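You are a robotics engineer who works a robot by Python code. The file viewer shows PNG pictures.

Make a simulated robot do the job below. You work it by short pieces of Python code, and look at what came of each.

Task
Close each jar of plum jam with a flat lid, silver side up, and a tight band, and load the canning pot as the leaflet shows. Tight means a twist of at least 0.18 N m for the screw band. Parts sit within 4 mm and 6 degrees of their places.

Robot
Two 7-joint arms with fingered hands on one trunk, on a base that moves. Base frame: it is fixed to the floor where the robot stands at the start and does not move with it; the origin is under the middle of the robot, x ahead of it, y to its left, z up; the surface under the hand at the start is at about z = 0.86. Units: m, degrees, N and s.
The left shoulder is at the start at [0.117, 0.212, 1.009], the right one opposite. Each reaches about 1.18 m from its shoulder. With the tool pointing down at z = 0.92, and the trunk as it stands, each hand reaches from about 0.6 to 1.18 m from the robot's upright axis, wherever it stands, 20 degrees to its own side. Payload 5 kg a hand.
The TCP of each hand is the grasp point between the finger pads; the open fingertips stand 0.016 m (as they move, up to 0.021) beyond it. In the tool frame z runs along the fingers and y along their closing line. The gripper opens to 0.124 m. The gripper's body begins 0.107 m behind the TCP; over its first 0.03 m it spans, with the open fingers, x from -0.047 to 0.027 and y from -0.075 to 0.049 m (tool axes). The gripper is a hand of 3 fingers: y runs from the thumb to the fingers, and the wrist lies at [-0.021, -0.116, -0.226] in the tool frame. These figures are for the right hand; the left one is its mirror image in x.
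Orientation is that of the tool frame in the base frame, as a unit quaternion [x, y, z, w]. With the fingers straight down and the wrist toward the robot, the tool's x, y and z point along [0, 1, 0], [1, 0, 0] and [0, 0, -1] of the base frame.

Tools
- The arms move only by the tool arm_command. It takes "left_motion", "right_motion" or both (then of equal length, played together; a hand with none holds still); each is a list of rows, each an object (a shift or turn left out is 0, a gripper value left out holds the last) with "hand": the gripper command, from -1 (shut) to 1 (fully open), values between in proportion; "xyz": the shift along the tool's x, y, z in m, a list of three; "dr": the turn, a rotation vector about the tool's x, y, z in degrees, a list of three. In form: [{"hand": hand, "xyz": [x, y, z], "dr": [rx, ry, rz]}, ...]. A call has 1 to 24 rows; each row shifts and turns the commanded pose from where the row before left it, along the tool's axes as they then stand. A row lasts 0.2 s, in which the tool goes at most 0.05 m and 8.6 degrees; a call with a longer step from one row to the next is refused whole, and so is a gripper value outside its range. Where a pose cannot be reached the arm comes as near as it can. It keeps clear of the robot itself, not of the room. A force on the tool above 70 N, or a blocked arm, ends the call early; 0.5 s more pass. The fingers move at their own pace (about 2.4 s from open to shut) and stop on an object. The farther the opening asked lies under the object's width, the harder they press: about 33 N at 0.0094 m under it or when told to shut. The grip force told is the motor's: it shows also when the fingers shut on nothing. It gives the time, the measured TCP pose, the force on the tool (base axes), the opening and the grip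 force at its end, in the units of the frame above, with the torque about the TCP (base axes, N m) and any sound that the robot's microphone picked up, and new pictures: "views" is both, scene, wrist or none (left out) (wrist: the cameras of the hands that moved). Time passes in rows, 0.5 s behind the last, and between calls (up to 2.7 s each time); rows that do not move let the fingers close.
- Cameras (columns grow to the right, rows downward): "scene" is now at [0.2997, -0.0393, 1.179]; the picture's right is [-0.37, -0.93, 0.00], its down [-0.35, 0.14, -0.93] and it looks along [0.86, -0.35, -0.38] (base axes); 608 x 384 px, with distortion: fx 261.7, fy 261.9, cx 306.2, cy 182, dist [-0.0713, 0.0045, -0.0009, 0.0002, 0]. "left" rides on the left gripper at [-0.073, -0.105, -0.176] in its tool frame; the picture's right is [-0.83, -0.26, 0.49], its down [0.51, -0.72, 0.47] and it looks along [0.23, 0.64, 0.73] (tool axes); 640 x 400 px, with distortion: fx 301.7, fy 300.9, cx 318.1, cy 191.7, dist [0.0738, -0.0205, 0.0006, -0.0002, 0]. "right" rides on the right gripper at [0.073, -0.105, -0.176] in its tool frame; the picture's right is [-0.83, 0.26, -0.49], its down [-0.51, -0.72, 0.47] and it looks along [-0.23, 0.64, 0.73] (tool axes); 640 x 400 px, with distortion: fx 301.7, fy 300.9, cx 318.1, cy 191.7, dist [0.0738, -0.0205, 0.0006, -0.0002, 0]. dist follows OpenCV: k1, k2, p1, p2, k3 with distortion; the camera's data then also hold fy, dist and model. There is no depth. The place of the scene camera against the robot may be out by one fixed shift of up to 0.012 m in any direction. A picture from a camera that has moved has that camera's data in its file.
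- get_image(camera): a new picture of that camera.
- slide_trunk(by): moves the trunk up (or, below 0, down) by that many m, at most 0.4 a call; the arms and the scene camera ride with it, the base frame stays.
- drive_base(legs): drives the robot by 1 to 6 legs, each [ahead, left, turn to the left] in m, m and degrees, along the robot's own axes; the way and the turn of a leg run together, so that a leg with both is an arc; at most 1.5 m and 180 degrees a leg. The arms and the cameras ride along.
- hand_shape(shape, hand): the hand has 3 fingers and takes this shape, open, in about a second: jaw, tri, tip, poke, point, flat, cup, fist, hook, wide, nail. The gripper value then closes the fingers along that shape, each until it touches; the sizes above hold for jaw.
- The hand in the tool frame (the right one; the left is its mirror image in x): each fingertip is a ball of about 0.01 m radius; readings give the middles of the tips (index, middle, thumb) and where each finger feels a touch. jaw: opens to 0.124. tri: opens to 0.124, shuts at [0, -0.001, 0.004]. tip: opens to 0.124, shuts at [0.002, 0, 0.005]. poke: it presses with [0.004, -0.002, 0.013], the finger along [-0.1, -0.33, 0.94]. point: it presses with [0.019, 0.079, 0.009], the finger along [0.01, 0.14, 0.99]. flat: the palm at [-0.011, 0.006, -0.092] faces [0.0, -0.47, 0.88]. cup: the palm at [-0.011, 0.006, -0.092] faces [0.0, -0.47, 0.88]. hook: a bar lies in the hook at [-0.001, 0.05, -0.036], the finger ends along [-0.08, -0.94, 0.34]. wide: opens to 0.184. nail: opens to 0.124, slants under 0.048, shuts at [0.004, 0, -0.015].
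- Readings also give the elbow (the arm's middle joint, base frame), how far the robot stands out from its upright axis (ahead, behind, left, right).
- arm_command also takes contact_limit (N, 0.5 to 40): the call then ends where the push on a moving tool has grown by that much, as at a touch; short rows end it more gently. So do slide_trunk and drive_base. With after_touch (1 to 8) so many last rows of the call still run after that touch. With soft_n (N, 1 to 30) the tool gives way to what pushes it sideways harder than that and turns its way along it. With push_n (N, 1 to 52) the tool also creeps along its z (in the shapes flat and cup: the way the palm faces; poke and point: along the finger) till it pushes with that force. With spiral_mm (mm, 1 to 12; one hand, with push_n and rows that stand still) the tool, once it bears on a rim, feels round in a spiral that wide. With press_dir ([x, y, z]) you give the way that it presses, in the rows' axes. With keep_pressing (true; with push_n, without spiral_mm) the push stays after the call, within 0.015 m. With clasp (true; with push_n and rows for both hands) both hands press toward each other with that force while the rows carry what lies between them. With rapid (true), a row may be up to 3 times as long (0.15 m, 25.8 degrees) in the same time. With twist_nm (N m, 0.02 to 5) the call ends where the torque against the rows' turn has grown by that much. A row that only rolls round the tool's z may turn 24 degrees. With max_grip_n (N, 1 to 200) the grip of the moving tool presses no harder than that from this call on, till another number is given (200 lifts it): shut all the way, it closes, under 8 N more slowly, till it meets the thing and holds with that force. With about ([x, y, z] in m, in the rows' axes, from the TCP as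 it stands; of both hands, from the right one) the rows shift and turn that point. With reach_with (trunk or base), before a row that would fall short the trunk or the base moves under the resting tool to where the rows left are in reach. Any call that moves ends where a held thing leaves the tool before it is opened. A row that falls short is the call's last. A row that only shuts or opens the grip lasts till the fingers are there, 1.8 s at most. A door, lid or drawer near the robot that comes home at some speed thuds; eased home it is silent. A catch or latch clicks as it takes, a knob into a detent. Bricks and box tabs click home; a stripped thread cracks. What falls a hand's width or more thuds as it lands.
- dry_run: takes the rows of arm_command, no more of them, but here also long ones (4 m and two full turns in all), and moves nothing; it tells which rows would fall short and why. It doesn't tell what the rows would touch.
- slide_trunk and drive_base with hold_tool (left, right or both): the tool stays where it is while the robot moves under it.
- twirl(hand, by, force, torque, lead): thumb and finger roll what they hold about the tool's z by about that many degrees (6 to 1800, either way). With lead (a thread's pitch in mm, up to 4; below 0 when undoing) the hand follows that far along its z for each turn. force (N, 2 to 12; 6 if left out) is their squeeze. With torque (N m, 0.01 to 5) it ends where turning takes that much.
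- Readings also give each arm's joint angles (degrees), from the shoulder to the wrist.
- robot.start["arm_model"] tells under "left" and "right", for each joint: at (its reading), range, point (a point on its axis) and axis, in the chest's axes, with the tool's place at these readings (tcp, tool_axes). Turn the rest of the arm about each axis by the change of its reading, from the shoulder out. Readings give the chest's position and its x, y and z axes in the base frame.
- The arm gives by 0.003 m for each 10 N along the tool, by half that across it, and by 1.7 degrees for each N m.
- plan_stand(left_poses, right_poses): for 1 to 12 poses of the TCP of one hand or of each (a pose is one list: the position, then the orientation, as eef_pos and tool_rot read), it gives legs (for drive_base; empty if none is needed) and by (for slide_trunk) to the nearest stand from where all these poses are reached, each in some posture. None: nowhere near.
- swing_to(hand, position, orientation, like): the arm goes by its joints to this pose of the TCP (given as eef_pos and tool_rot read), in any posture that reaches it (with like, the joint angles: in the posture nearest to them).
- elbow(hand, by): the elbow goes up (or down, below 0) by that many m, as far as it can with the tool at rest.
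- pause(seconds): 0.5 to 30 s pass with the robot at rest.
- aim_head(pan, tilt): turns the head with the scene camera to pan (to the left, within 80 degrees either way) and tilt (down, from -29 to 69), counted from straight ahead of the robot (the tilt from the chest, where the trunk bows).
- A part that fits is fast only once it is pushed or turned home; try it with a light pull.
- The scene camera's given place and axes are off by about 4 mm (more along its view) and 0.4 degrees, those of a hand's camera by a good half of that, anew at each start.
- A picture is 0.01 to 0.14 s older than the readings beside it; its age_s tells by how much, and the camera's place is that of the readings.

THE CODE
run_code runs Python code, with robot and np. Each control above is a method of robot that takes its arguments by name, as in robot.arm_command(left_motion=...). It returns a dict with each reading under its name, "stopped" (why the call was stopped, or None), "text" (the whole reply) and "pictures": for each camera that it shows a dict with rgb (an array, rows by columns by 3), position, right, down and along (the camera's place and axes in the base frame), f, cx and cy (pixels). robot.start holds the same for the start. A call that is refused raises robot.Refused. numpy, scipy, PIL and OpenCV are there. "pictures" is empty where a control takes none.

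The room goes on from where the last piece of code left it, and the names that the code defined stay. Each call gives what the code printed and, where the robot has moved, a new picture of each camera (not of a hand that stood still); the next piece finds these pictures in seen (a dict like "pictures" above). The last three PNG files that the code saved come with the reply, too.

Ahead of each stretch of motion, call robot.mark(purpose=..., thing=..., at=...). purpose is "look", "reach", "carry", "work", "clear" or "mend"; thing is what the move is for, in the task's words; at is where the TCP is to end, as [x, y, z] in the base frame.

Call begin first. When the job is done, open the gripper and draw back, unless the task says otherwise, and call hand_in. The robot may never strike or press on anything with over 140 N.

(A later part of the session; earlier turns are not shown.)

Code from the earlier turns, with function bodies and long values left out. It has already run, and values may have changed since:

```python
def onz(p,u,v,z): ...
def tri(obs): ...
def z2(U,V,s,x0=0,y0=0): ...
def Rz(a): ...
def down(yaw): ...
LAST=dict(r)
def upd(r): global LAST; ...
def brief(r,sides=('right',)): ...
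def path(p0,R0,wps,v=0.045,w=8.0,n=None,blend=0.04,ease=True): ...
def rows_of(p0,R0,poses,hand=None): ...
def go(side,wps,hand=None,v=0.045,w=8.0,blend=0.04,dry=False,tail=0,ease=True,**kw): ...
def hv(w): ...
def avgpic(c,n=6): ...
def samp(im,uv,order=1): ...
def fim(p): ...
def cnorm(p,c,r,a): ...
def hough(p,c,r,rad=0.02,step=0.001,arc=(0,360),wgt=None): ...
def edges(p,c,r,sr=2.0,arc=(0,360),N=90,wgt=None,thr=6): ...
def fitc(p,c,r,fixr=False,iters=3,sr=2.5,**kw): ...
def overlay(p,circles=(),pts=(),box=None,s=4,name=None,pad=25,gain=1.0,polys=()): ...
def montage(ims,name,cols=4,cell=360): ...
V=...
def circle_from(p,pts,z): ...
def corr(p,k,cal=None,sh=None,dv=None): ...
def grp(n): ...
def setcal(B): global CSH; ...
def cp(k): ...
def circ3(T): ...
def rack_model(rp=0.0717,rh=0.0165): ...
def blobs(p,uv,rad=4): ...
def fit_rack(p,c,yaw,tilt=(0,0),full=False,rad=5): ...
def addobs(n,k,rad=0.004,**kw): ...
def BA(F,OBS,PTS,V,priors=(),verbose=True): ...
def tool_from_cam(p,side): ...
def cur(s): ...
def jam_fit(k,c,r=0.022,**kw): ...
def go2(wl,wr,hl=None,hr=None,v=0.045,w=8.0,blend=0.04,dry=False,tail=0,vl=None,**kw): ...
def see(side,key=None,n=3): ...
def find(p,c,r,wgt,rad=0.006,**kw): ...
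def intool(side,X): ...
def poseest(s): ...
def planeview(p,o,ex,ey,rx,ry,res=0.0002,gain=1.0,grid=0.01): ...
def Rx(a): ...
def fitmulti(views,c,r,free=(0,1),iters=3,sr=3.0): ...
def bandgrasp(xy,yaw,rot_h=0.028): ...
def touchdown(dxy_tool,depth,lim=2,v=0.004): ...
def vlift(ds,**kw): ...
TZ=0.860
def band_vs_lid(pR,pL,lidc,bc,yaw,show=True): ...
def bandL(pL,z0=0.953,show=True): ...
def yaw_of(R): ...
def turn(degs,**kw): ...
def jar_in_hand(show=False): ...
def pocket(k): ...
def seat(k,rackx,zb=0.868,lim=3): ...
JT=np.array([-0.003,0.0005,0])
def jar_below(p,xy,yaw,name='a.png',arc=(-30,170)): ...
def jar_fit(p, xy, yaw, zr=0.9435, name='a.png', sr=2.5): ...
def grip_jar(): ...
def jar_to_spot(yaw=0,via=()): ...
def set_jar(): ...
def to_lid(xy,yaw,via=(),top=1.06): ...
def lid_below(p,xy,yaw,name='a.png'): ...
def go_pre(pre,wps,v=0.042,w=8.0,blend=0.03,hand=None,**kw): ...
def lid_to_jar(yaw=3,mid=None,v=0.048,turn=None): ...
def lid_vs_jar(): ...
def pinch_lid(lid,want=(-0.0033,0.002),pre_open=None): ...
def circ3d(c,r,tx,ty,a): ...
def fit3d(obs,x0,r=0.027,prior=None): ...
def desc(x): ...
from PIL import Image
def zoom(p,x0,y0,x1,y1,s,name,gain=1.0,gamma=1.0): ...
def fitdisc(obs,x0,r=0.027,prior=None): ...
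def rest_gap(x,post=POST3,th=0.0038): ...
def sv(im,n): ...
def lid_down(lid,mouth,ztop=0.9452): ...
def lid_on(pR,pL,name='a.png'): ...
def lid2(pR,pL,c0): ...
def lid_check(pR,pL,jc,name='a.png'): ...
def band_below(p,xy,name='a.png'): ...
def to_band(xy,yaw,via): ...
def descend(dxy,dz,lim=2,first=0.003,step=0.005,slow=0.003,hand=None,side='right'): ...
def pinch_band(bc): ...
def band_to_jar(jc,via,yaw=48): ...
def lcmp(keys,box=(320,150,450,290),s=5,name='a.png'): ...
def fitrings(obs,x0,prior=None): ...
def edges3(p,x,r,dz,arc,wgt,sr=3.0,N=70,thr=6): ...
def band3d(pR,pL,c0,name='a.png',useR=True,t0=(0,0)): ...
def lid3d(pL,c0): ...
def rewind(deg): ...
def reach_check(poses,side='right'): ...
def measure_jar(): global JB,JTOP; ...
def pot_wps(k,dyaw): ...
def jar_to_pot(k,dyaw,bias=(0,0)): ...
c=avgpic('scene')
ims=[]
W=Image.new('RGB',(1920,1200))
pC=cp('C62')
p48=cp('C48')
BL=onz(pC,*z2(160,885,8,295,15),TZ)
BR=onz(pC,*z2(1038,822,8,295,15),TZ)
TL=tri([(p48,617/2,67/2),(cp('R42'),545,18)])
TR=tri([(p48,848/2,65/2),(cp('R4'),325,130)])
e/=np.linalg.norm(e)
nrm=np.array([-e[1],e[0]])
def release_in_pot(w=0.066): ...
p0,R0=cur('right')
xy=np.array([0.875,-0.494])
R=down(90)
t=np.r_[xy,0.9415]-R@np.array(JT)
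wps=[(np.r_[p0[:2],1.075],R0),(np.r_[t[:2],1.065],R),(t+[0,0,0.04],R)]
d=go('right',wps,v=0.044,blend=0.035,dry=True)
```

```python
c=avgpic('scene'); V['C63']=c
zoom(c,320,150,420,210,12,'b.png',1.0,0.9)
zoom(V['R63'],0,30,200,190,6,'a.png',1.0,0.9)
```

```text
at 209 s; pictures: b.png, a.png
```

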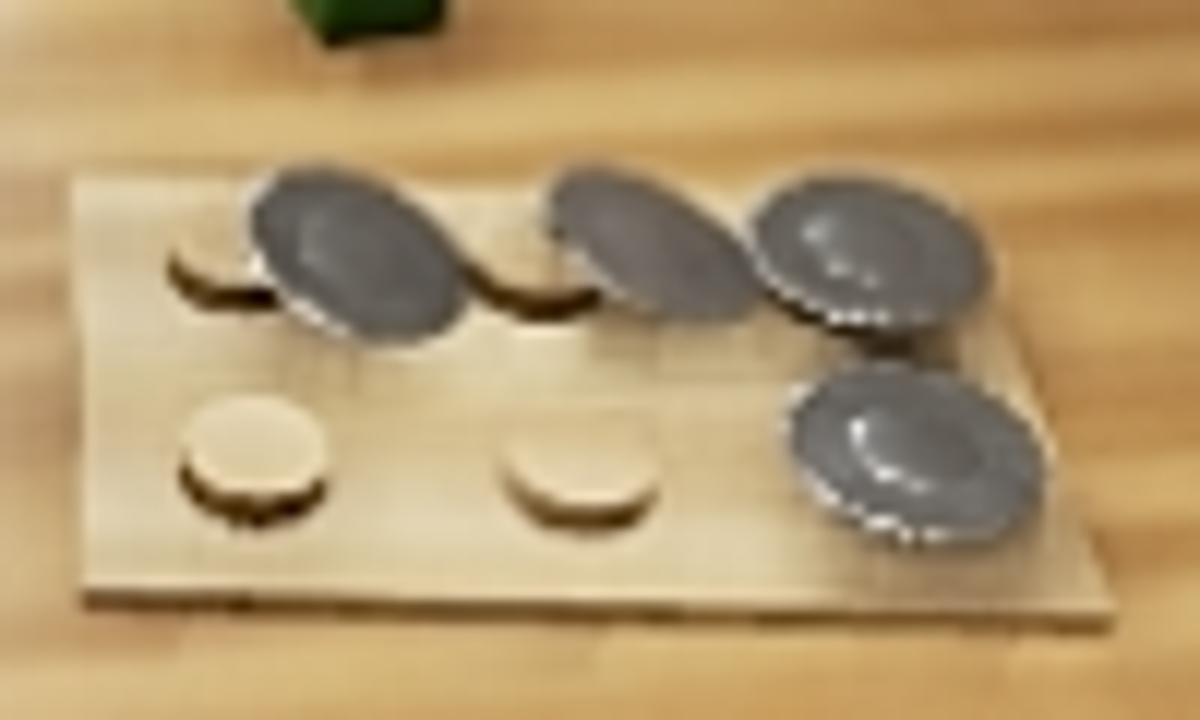

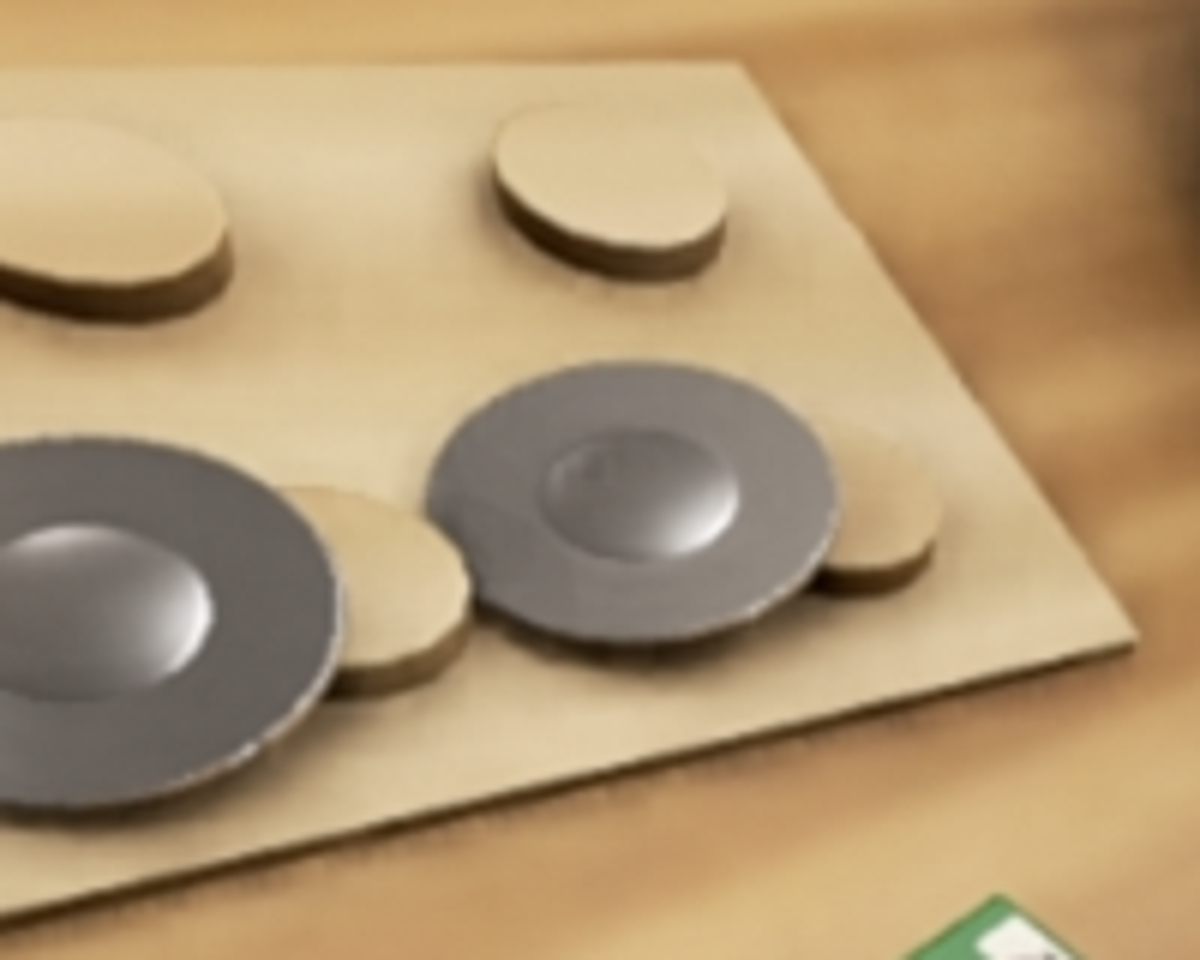

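```python
xy=np.array([0.8762,-0.4934]); p0,R0=cur('right'); t=np.r_[xy,0.9415]-R0@np.array(JT)
d=t-p0; print(np.round(d,4))
wps=[(p0+np.r_[d[:2],-0.012],R0),(t,R0)]
dd=go('right',wps,v=0.012,blend=0.004,dry=True)
if 'every row is in reach' in dd['text']:
    r=go('right',wps,v=0.012,blend=0.004); brief(r)
    p=see('right','R64'); print(jar_fit(p,xy,90)); print(intool('right',np.r_[xy,0.9435]))
```

```text
[ 0.0041  0.0019 -0.0416]
5 rows
every row is in reach
right fingertips at the last pose, as now bent (base frame): [[0.868, -0.449, 0.936], [0.892, -0.449, 0.936], [0.876, -0.537, 0.937]]
t 210.8 stopped: None
  right [ 0.8761 -0.4904  0.9391] yaw 90.2 tilt 0.5 F [0.6, 0.4, 0.3] T [0.0, 0.03, 0.03] w 0.0685 gf 0.0
     tips [[0.0084, 0.0429, 0.0047], [-0.0157, 0.0426, 0.0056], [0.0003, -0.0445, 0.0041]] q [127.4, 41.8, -105.6, 34.1, -41.5, 92.2, 80.6] elb [0.4643, -0.5054, 1.185]
  | right joints allow a turn about the tool's z of: [70.0, -10.0]
(array([ 0.87668875, -0.49229294,  0.9435    ]), 0.12, 33, 39)
[-0.00171254 -0.0032146  -0.00201555]
at 211 s; pictures: scene, right, a.png
```

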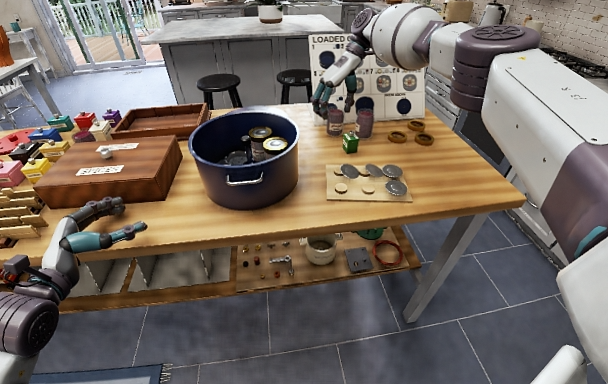

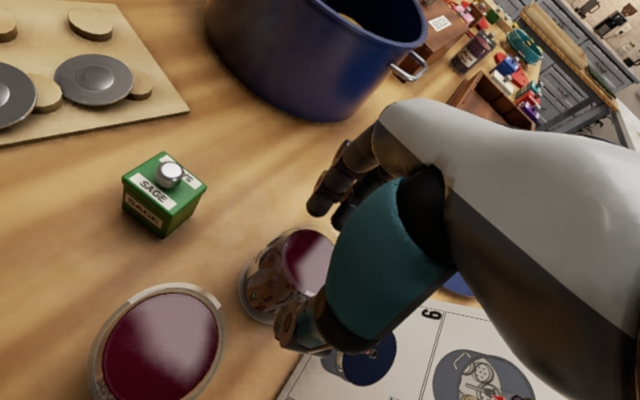

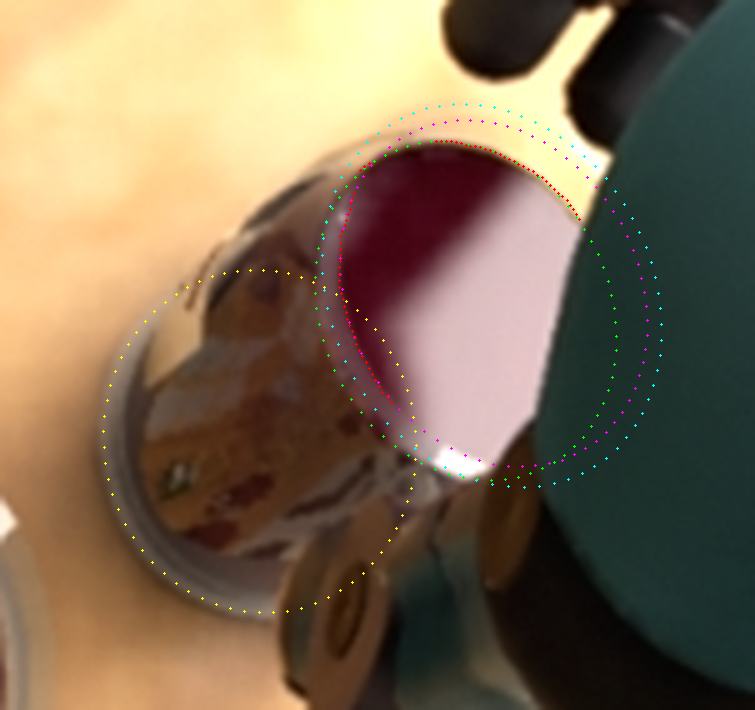

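```python
JB,Rg=grip_jar()
JW=np.array(LAST['left_eef_pos'][:2])+[-0.0019,0.0003]; print('JW',JW)
def spot_wps(dyaw,via):
    p0,R0=cur('right'); R=Rz(dyaw)@Rg; t=np.r_[JW,TZ+0.010]-R@JB
    wps=[(p0+[0,0,0.10],R0)]
    for q,f in via: wps.append((np.array(q),Rz(dyaw*f)@Rg))
    wps+=[(np.r_[t[0]+0.005,t[1]-0.04,1.115],Rz(dyaw*0.97)@Rg),(np.r_[t[:2],1.06],R),(t,R)]
    return wps,t
wps,t=spot_wps(80,[((0.82,-0.40,1.115),0.05),((0.78,-0.17,1.115),0.45)])
d=go('right',wps,v=0.042,blend=0.03,dry=True)
```

```text
t 212.5 stopped: None
  right [ 0.8761 -0.4908  0.9391] yaw 90.2 tilt 0.4 F [0.9, -0.4, 1.4] T [-0.03, 0.04, -0.03] w 0.0462 gf 12.4
     tips [[0.0091, 0.0307, 0.0051], [-0.0162, 0.0302, 0.0052], [-0.0001, -0.0373, 0.0046]] q [127.4, 41.8, -105.5, 34.0, -41.5, 92.2, 80.6] elb [0.4641, -0.5051, 1.1911]
  | left_mean force: [0.09, 0.06, 0.02]
  | right_mean force: [0.06, -0.01, 0.08]
  | right_touch: [[0.0073, 0.0242, 0.0064], [-0.0119, 0.0232, 0.0066], [-0.0005, -0.0301, 0.0067]]
  | right joints allow a turn about the tool's z of: [70.0, -10.0]
jar bottom in tool [-0.0009  0.0006  0.0803] [0.32, 6, 18] (array([-0.00094448, -0.00232593]), np.float64(0.027777625765471093))
JW [0.74   0.1278]
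23 rows
every row is in reach
right fingertips at the last pose, as now bent (base frame): [[0.71, 0.121, 0.947], [0.715, 0.145, 0.947], [0.778, 0.118, 0.948]]
at 212 s; pictures: scene, right, a.png
```

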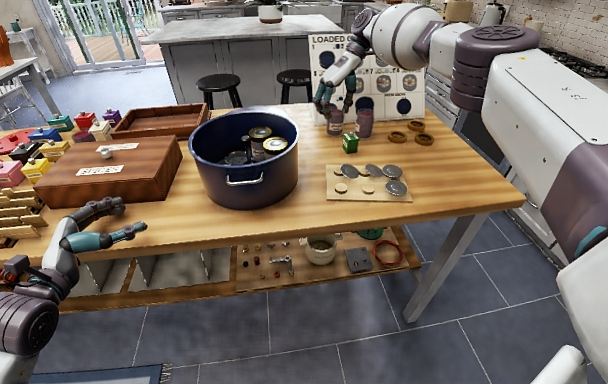

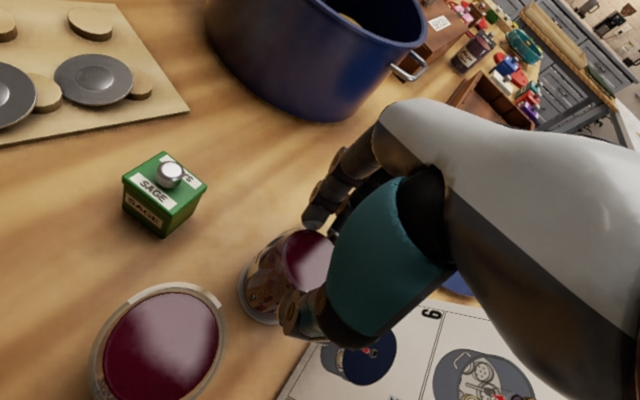

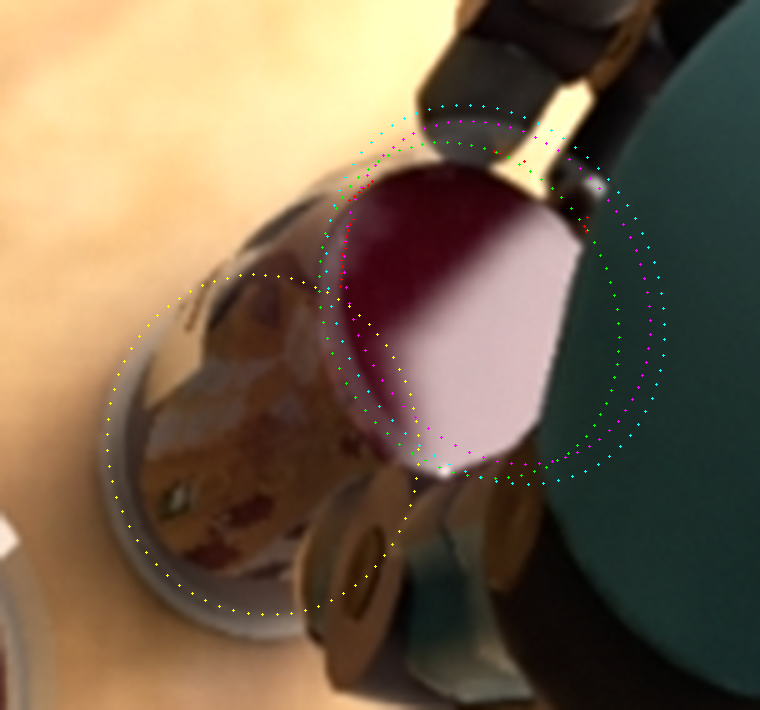

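```python
JB=np.array([-0.0012,-0.0025,0.0795])
wps,t=spot_wps(80,[((0.82,-0.40,1.115),0.05),((0.78,-0.17,1.115),0.45)])
robot.mark(purpose='carry',thing='jar of plum jam, to the work spot',at=(t-[0,0,0.01]).tolist())
r=go('right',wps,v=0.042,blend=0.03); brief(r)
p0,R0=poseest('right'); print('bottom',np.round(p0+R0@JB,4))
pL=see('left','L65'); pR=see('right','R65')
b=p0+R0@JB
j=find(pL,np.r_[b[:2],b[2]+0.0763],0.0242,(-1,-1,-1)); print('left jam',np.round(j[0],4),j[1])
overlay(pL,circles=[(np.r_[b[:2],b[2]+0.0763],0.0242),(b,0.029)],s=4,pad=40,name='a.png')
```

```text
t 217.7 stopped: None
  right [0.7402 0.122  0.9515] yaw 169.9 tilt 0.5 F [-0.5, 0.2, -3.6] T [0.02, -0.03, -0.01] w 0.0435 gf 11.9
     tips [[0.0085, 0.0292, 0.0053], [-0.0159, 0.0278, 0.0044], [0.0004, -0.0384, 0.0035]] q [129.7, 3.6, -102.5, 57.7, -44.2, 100.5, 64.0] elb [0.5611, -0.2063, 1.218]
  | right_touch: [[0.0082, 0.0233, 0.0068], [-0.0115, 0.0221, 0.0053], [-0.0007, -0.0297, 0.0056]]
  | right joints allow a turn about the tool's z of: [110.0, -250.0]
bottom [0.7438 0.1235 0.8727]
left jam [0.736  0.1239 0.949 ] 0.025899661488322002
at 218 s; pictures: scene, right, a.png
```

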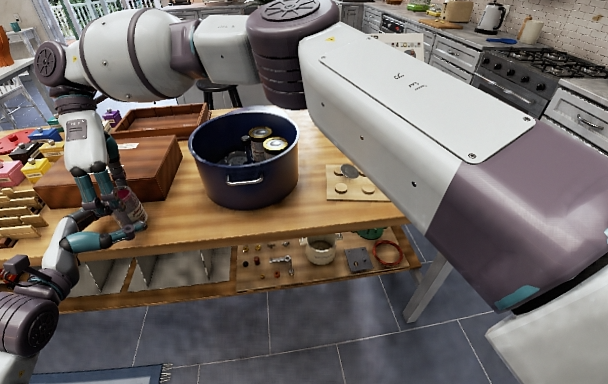

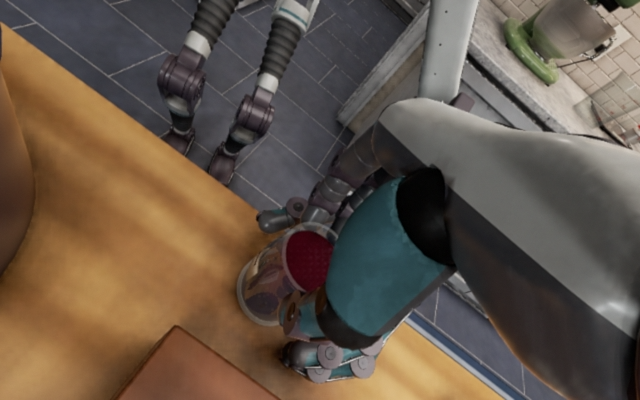

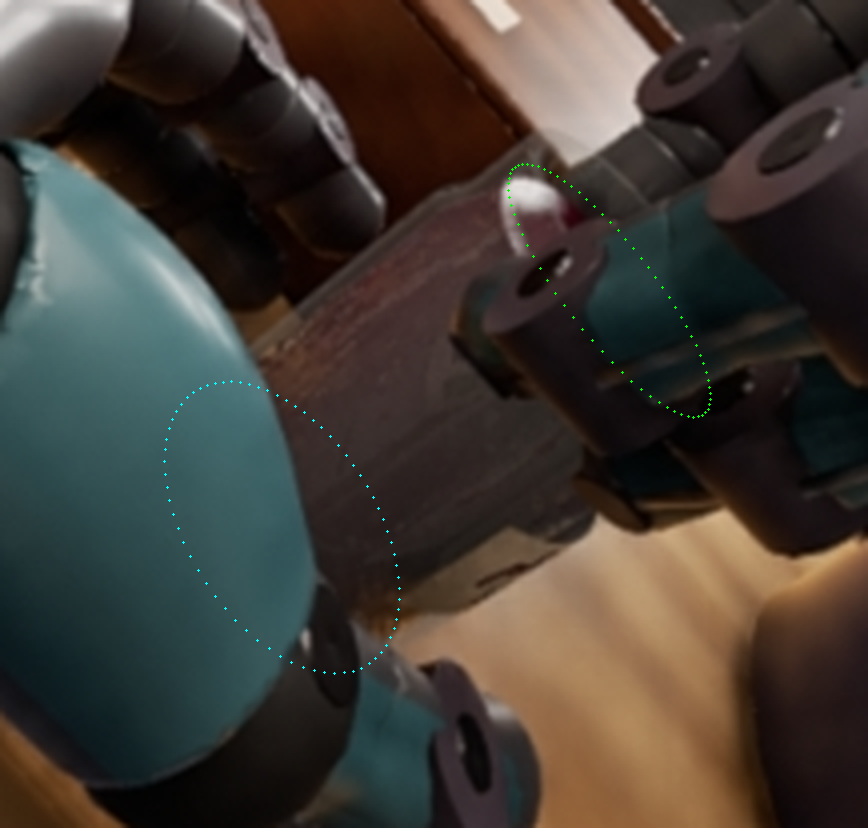

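```python
JB=np.array([-0.0005,-0.003,0.082])
r=set_jar()
pL=see('left','L66'); pR=see('right','R66')
j=find(pL,np.r_[JW,0.9363],0.0242,(-1,-1,-1)); print('left jam',np.round(j[0],4),j[1])
print(jar_fit(pR,JW,170))
```

```text
STOPPED stopped in row 5 (right hand): the force on the tool changed by as much as was asked; the commanded pose now lies on the row's line, as far along as the tool got
t 219.2 stopped: stopped in row 5 (right hand): the force on the tool changed by as much as was asked; the commanded pose now lies on the row's line, as far along as the tool got
  right [0.7353 0.1305 0.9418] yaw 169.9 tilt 0.6 F [0.2, 0.5, -1.2] T [0.03, 0.01, -0.02] w 0.0435 gf 12.4
     tips [[0.0085, 0.0292, 0.0053], [-0.0159, 0.0278, 0.0044], [0.0004, -0.0384, 0.0035]] q [129.0, 3.2, -102.5, 58.1, -44.5, 99.6, 64.4] elb [0.5637, -0.2036, 1.2122]
  | right_touch: [[0.0088, 0.0227, 0.0064], [-0.0114, 0.0214, 0.0054], [-0.001, -0.0303, 0.0051]]
  | right joints allow a turn about the tool's z of: [110.0, -250.0]
  | stopped in row 5 (right hand): the force on the tool changed by as much as was asked; the commanded pose now lies on the row's line, as far along as the tool got
bottom [0.7386 0.1306 0.8599]
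t 221.2 stopped: None
  right [0.7353 0.1304 0.9418] yaw 169.9 tilt 0.5 F [-0.2, 0.0, 0.2] T [-0.02, -0.02, 0.01] w 0.0618 gf 0.0
     tips [[0.0085, 0.0399, 0.0046], [-0.0164, 0.0399, 0.0043], [0.0004, -0.0417, 0.0039]] q [129.0, 3.2, -102.5, 58.1, -44.5, 99.6, 64.4] elb [0.5621, -0.2033, 1.2102]
  left [0.7416 0.1273 0.8956] yaw 25.5 tilt 76.9 F [-1.4, -1.3, -0.3] T [0.03, -0.03, -0.03] w 0.0519 gf 10.0
     tips [[-0.0069, 0.0343, 0.0047], [0.0164, 0.0349, 0.0052], [0.0004, -0.0389, 0.0042]] q [41.0, 37.5, -17.3, 120.9, -150.5, 33.2, -86.2] elb [0.1801, 0.4962, 0.7845]
  | left_mean force: [-0.3, 0.07, -0.13]
  | left_touch: [[-0.0079, 0.0269, 0.0015], [0.0159, 0.027, 0.0042], [-0.0002, -0.0313, 0.0023]]
  | right_mean force: [-0.02, -0.09, -0.34]
  | left joints allow a turn about the tool's z of: [140.0, -330.0]
  | right joints allow a turn about the tool's z of: [110.0, -250.0]
left jam [0.7394 0.128  0.9363] 0.025168715114300966
(array([0.73903164, 0.13078808, 0.9435    ]), 0.17, 36, 45)
at 221 s; pictures: scene, right, left, a.png
```

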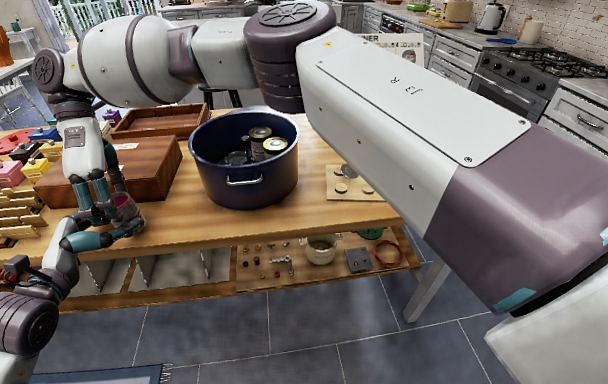

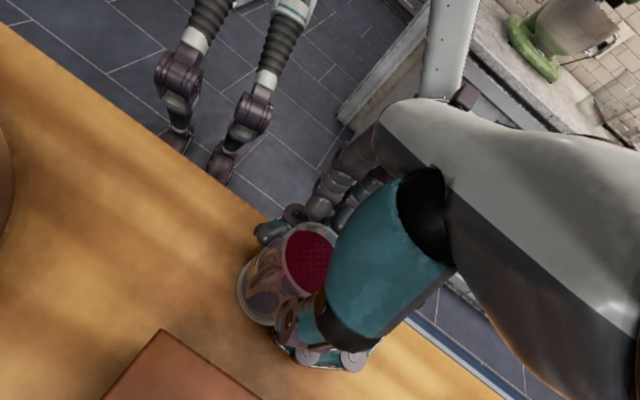

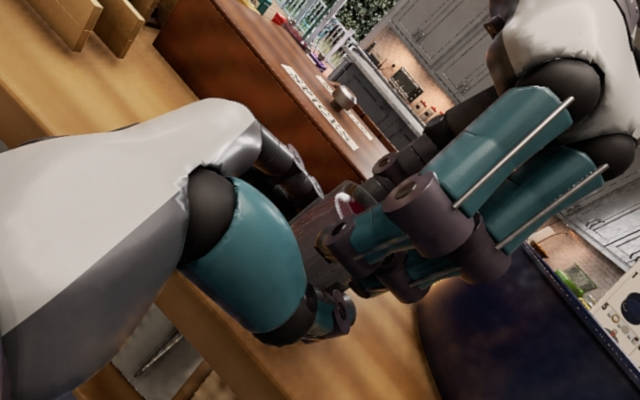

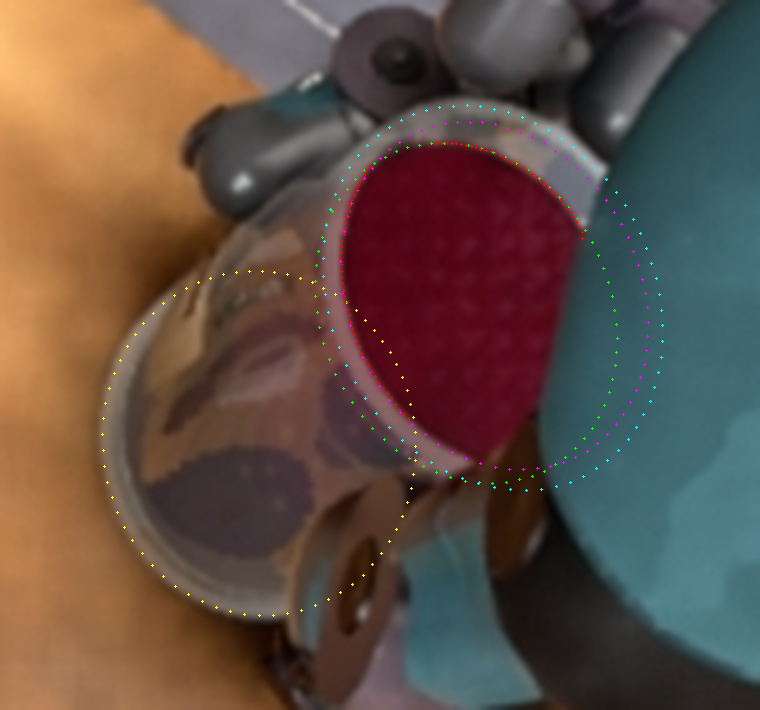

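```python
LIDW=np.array([-0.0037,0.0,0.002])
def to_lid2(xy,yaw,via,tilt=0.0,w=0.058,zh=0.903,want=LIDW):
    p0,R0=cur('right'); y0=yaw_of(R0); dy=(yaw-y0+180)%360-180
    R=down(yaw)@Rx(tilt); t=np.r_[xy[:2],0.8793]-R@want
    robot.mark(purpose='reach',thing='flat lid',at=t.tolist())
    wps=[(p0+[0,0,0.10],R0)]
    for q,f in via: wps.append((np.array(q),down(y0+dy*f)))
    wps+=[(np.r_[t[:2],zh+0.06],R),(np.r_[t[:2],zh],R)]
    d=go('right',wps,v=0.046,blend=0.035,dry=True)
    if 'every row is in reach' not in d['text']: return None
    p0,R0=cur('right'); poses=path(p0,R0,wps,0.046,8.0,blend=0.035); rows=rows_of(p0,R0,poses,None)
    rows[3]['hand']=hv(w)
    while rows:
        r=upd(robot.arm_command(right_motion=rows[:24])); rows=rows[24:]
        if r['stopped']: print('STOPPED',r['stopped']); break
    brief(r); return r
xy=np.array([0.5517,-0.4667])
r=to_lid2(xy,-120.3,[((0.66,-0.19,1.05),0.55)])
if r:
    p=see('right','R67'); lid=lid_below(p,xy,-120.3); print(intool('right',lid))
```

```text
18 rows
every row is in reach
right fingertips at the last pose, as now bent (base frame): [[0.542, -0.507, 0.9], [0.521, -0.495, 0.9], [0.576, -0.432, 0.901]]
t 225.3 stopped: None
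  right [ 0.5536 -0.4668  0.9047] yaw -119.9 tilt 0.2 F [-0.3, -0.1, -0.3] T [0.02, 0.0, -0.02] w 0.0573 gf 0.0
     tips [[0.0083, 0.0386, 0.0056], [-0.0147, 0.0378, 0.0047], [-0.0004, -0.0405, 0.0036]] q [152.0, 67.7, -129.5, 118.9, -94.2, 110.8, -13.7] elb [0.277, -0.6459, 1.2457]
  | left_touch: [[-0.0079, 0.0272, 0.0025], [0.0157, 0.0269, 0.0048], [-0.0004, -0.031, 0.0012]]
  | right joints allow a turn about the tool's z of: [210.0, -140.0]
lid [ 0.5507 -0.4669] 0.25 dome [ 0.5514 -0.467 ] 0.24
[-0.00397805  0.00075285  0.02625152]
at 225 s; pictures: scene, right, a.png
```

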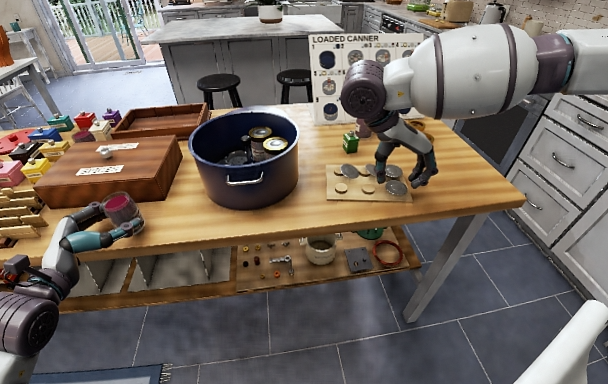

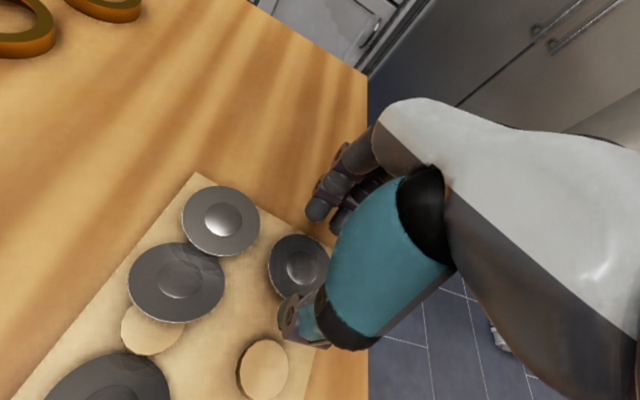

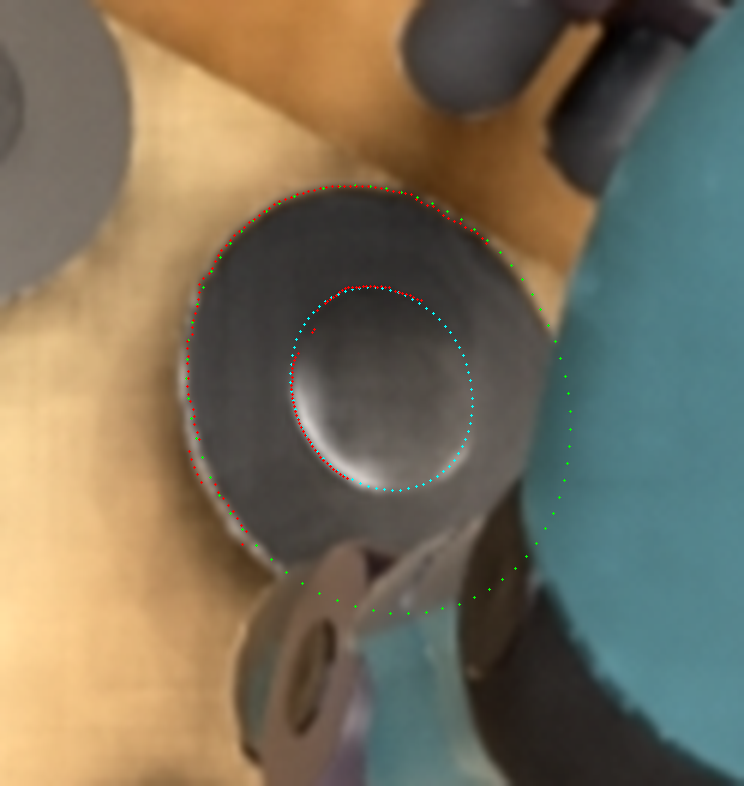

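```python
p0,R0=cur('right'); d=lid-(p0+R0@np.r_[LIDW[:2],0])
r=descend(d[:2],poseest('right')[0][2]-0.8785,lim=1.5,slow=0.007)
p=see('right','R68'); lid=lid_below(p,lid[:2],-120.3); print(intool('right',lid),cur('right')[0])
```

```text
t 227.4 stopped: stopped in row 8 (right hand): the force on the tool changed by as much as was asked; the commanded pose now lies on the row's line, as far along as the tool got
  right [ 0.5549 -0.4684  0.8826] yaw -120.0 tilt 0.1 F [0.2, 0.8, 0.3] T [0.01, -0.04, -0.05] w 0.0579 gf 0.0
     tips [[0.0083, 0.0386, 0.0056], [-0.0147, 0.0378, 0.0047], [-0.0004, -0.0405, 0.0036]] q [149.5, 67.6, -129.7, 118.7, -95.8, 109.0, -13.0] elb [0.2788, -0.6438, 1.2363]
  | left_touch: [[-0.0084, 0.0261, 0.0014], [0.0161, 0.0276, 0.004], [0.0007, -0.031, 0.0006]]
  | right joints allow a turn about the tool's z of: [210.0, -140.0]
  | stopped in row 8 (right hand): the force on the tool changed by as much as was asked; the commanded pose now lies on the row's line, as far along as the tool got
lid [ 0.5513 -0.4661] 0.24 dome [ 0.5521 -0.466 ] 0.25
[-0.00420558 -0.00024936  0.00365094] [ 0.55488217 -0.46841811  0.8829399 ]
at 227 s; pictures: scene, right, a.png
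```

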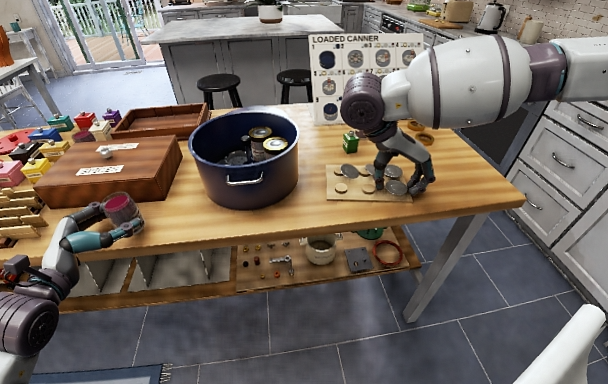

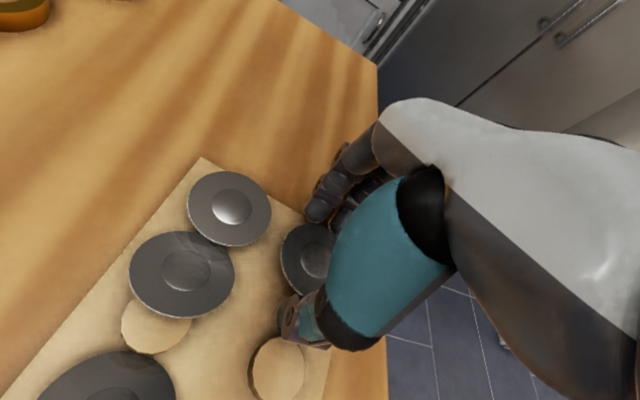

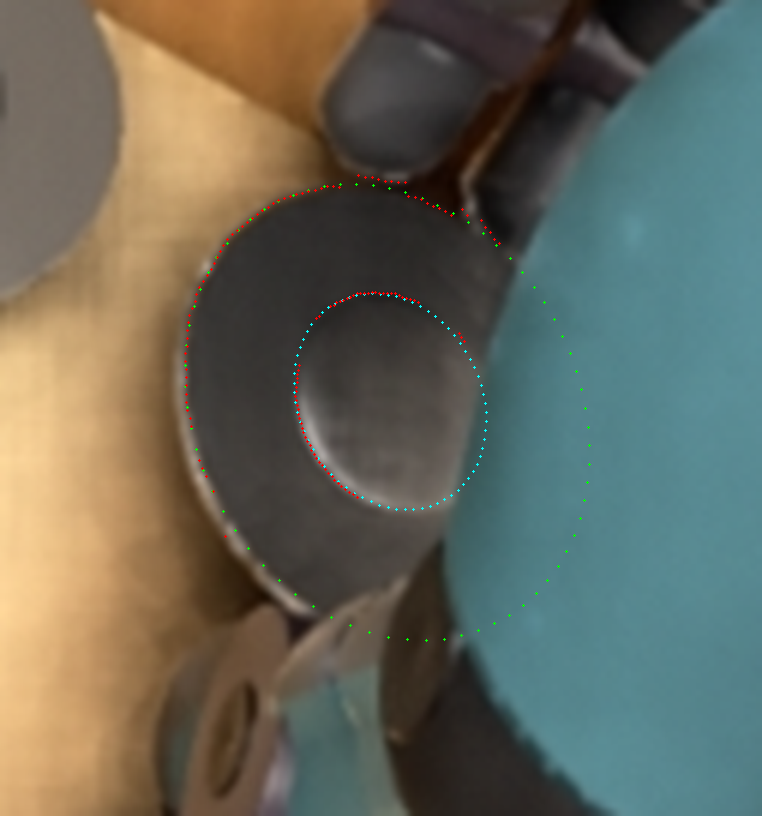

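```python
def pinch2(dz=0.0,w=0.048,key=None):
    rows=[{'hand':hv(w),'xyz':[0,0,dz]},{'xyz':[0,0,0]},{'xyz':[0,0,0]},{'xyz':[0,0,0]}]
    r=upd(robot.arm_command(right_motion=rows,max_grip_n=2)); brief(r)
    p=see('right',key); zoom(p,250,200,370,330,7,'a.png',1.2,0.75); return r
r=pinch2(0.0005,key='R69')
```

```text
t 229.0 stopped: None
  right [ 0.5546 -0.4689  0.8824] yaw -119.9 tilt 0.3 F [-1.1, 1.0, 2.3] T [-0.07, -0.03, -0.03] w 0.0497 gf 2.1
     tips [[0.0076, 0.0346, 0.0045], [-0.0157, 0.0353, 0.0053], [-0.0006, -0.036, 0.0026]] q [149.5, 67.6, -129.7, 118.7, -95.9, 109.1, -13.0] elb [0.2809, -0.6446, 1.2341]
  | left_mean force: [0.26, -0.66, 0.13]
  | left_touch: [[-0.008, 0.0272, 0.0023], [0.0164, 0.0272, 0.0042], [-0.0002, -0.0305, 0.0011]]
  | right_mean force: [0.34, 0.47, 2.17]
  | right_touch: [[0.0108, 0.0318, 0.0109], [-0.0142, 0.0265, 0.0041], [0.0, -0.0305, 0.007]]
  | right joints allow a turn about the tool's z of: [210.0, -140.0]
at 229 s; pictures: scene, right, a.png
```

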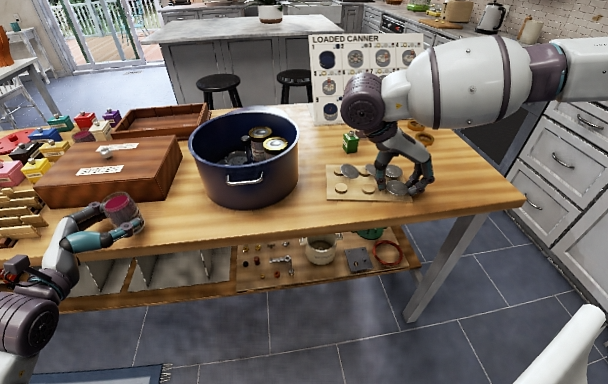

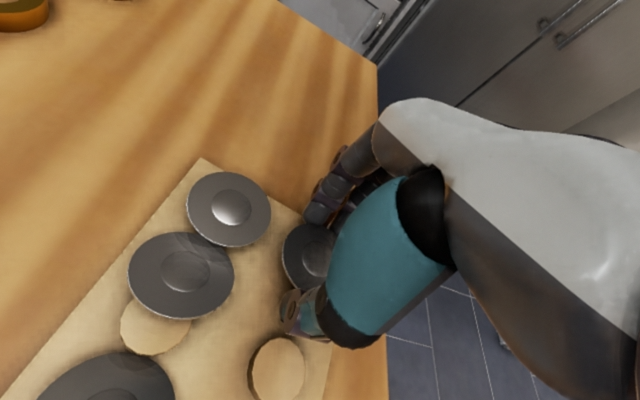

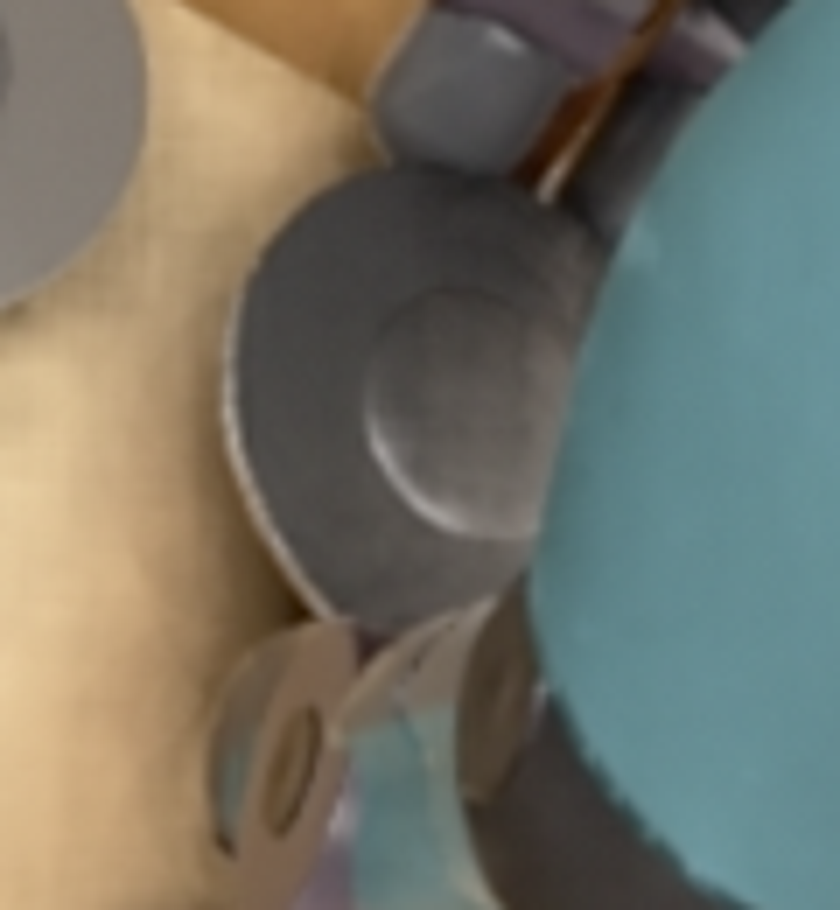

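```python
robot.mark(purpose='carry',thing='flat lid',at=[0.739,0.1305,0.95])
r=vlift([0.001,0.002,0.005,0.008]); brief(r)
p=see('right','R70'); zoom(p,250,200,370,330,7,'a.png',1.2,0.75)
```

```text
t 230.2 stopped: None
  right [ 0.5536 -0.4684  0.8969] yaw -120.0 tilt 0.1 F [-0.2, -0.2, 0.1] T [0.02, -0.02, 0.04] w 0.0495 gf 2.0
     tips [[0.0076, 0.0346, 0.0045], [-0.0159, 0.0336, 0.005], [-0.0006, -0.036, 0.0026]] q [150.5, 67.9, -128.7, 118.9, -95.0, 110.6, -13.4] elb [0.2771, -0.6464, 1.2405]
  | left_touch: [[-0.0072, 0.0264, 0.0016], [0.0146, 0.0279, 0.0037], [0.0011, -0.0308, 0.0013]]
  | right_touch: [[0.0067, 0.026, 0.0041], [-0.0134, 0.0268, 0.0054], [-0.002, -0.0256, 0.0032]]
  | right joints allow a turn about the tool's z of: [210.0, -140.0]
at 230 s; pictures: scene, right, a.png
```

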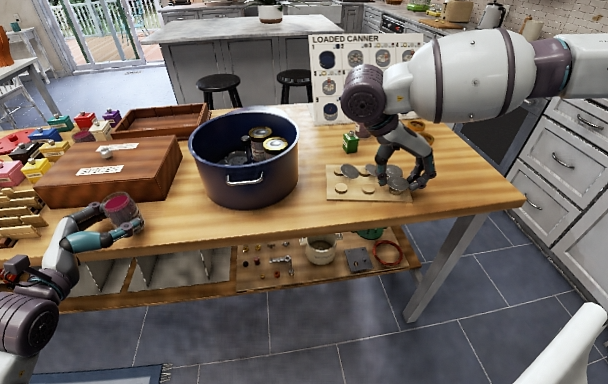

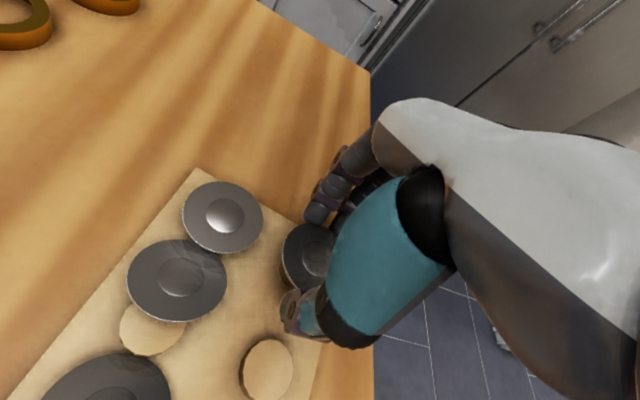

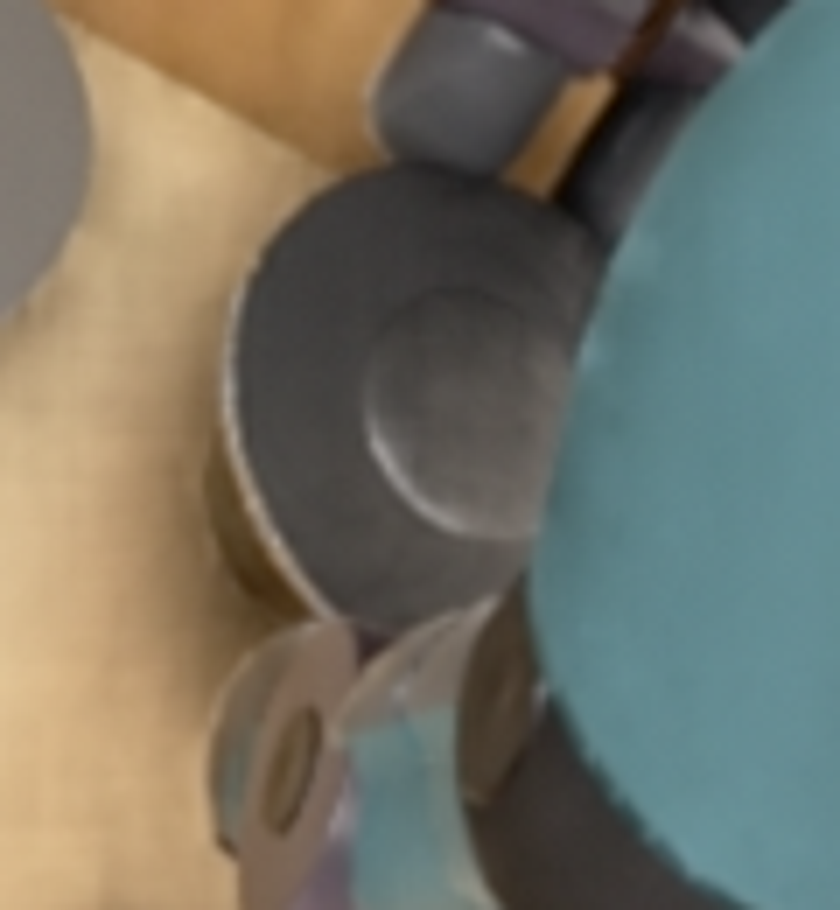

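```python
LIDT=np.array([-0.004,0.0005,0.003])
def lid_carry(jc,dyaw,via=((0.66,-0.19,1.055),0.5)):
    p0,R0=cur('right'); R=Rz(dyaw)@R0; t=np.r_[jc[:2],0.972]-R@LIDT
    wps=[(p0+[0,0,0.12],R0),(np.array(via[0]),Rz(dyaw*via[1])@R0),(t+[-0.005,-0.03,0.068],R),(t+[0,0,0.035],R),(t,R)]
    d=go('right',wps,v=0.044,blend=0.03,dry=True)
    if 'every row is in reach' not in d['text']: return None
    r=go('right',wps,v=0.044,blend=0.03); brief(r); return r
JW=np.array([0.7392,0.1298])
r=lid_carry(JW,35)
out=lid_vs_jar()
```

```text
19 rows
every row is in reach
right fingertips at the last pose, as now bent (base frame): [[0.755, 0.096, 0.968], [0.731, 0.094, 0.968], [0.741, 0.165, 0.97]]
t 234.4 stopped: None
  right [0.7417 0.1291 0.9747] yaw -85.2 tilt 0.2 F [-0.3, 0.3, -0.5] T [0.03, -0.01, 0.0] w 0.0494 gf 2.0
     tips [[0.0076, 0.0346, 0.0045], [-0.0159, 0.0336, 0.005], [-0.0006, -0.036, 0.0026]] q [137.7, -2.0, -106.9, 74.9, -84.4, 112.4, -23.8] elb [0.5472, -0.163, 1.278]
  | left_touch: [[-0.0069, 0.0258, 0.0014], [0.0142, 0.0266, 0.0037], [0.0008, -0.0308, 0.0015]]
  | right_touch: [[0.0061, 0.0261, 0.0044], [-0.0139, 0.0265, 0.0033], [-0.002, -0.0264, 0.0026]]
  | right joints allow a turn about the tool's z of: [220.0, -140.0]
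lid [0.7371 0.1292 0.9723] 0.12 in tool [-0.0038  0.      0.003 ] | mouth [0.7363 0.1331 0.9438] 0.13 86 | left jam [0.7396 0.1313 0.9363] 0.25
at 234 s; pictures: scene, right, a.png
```

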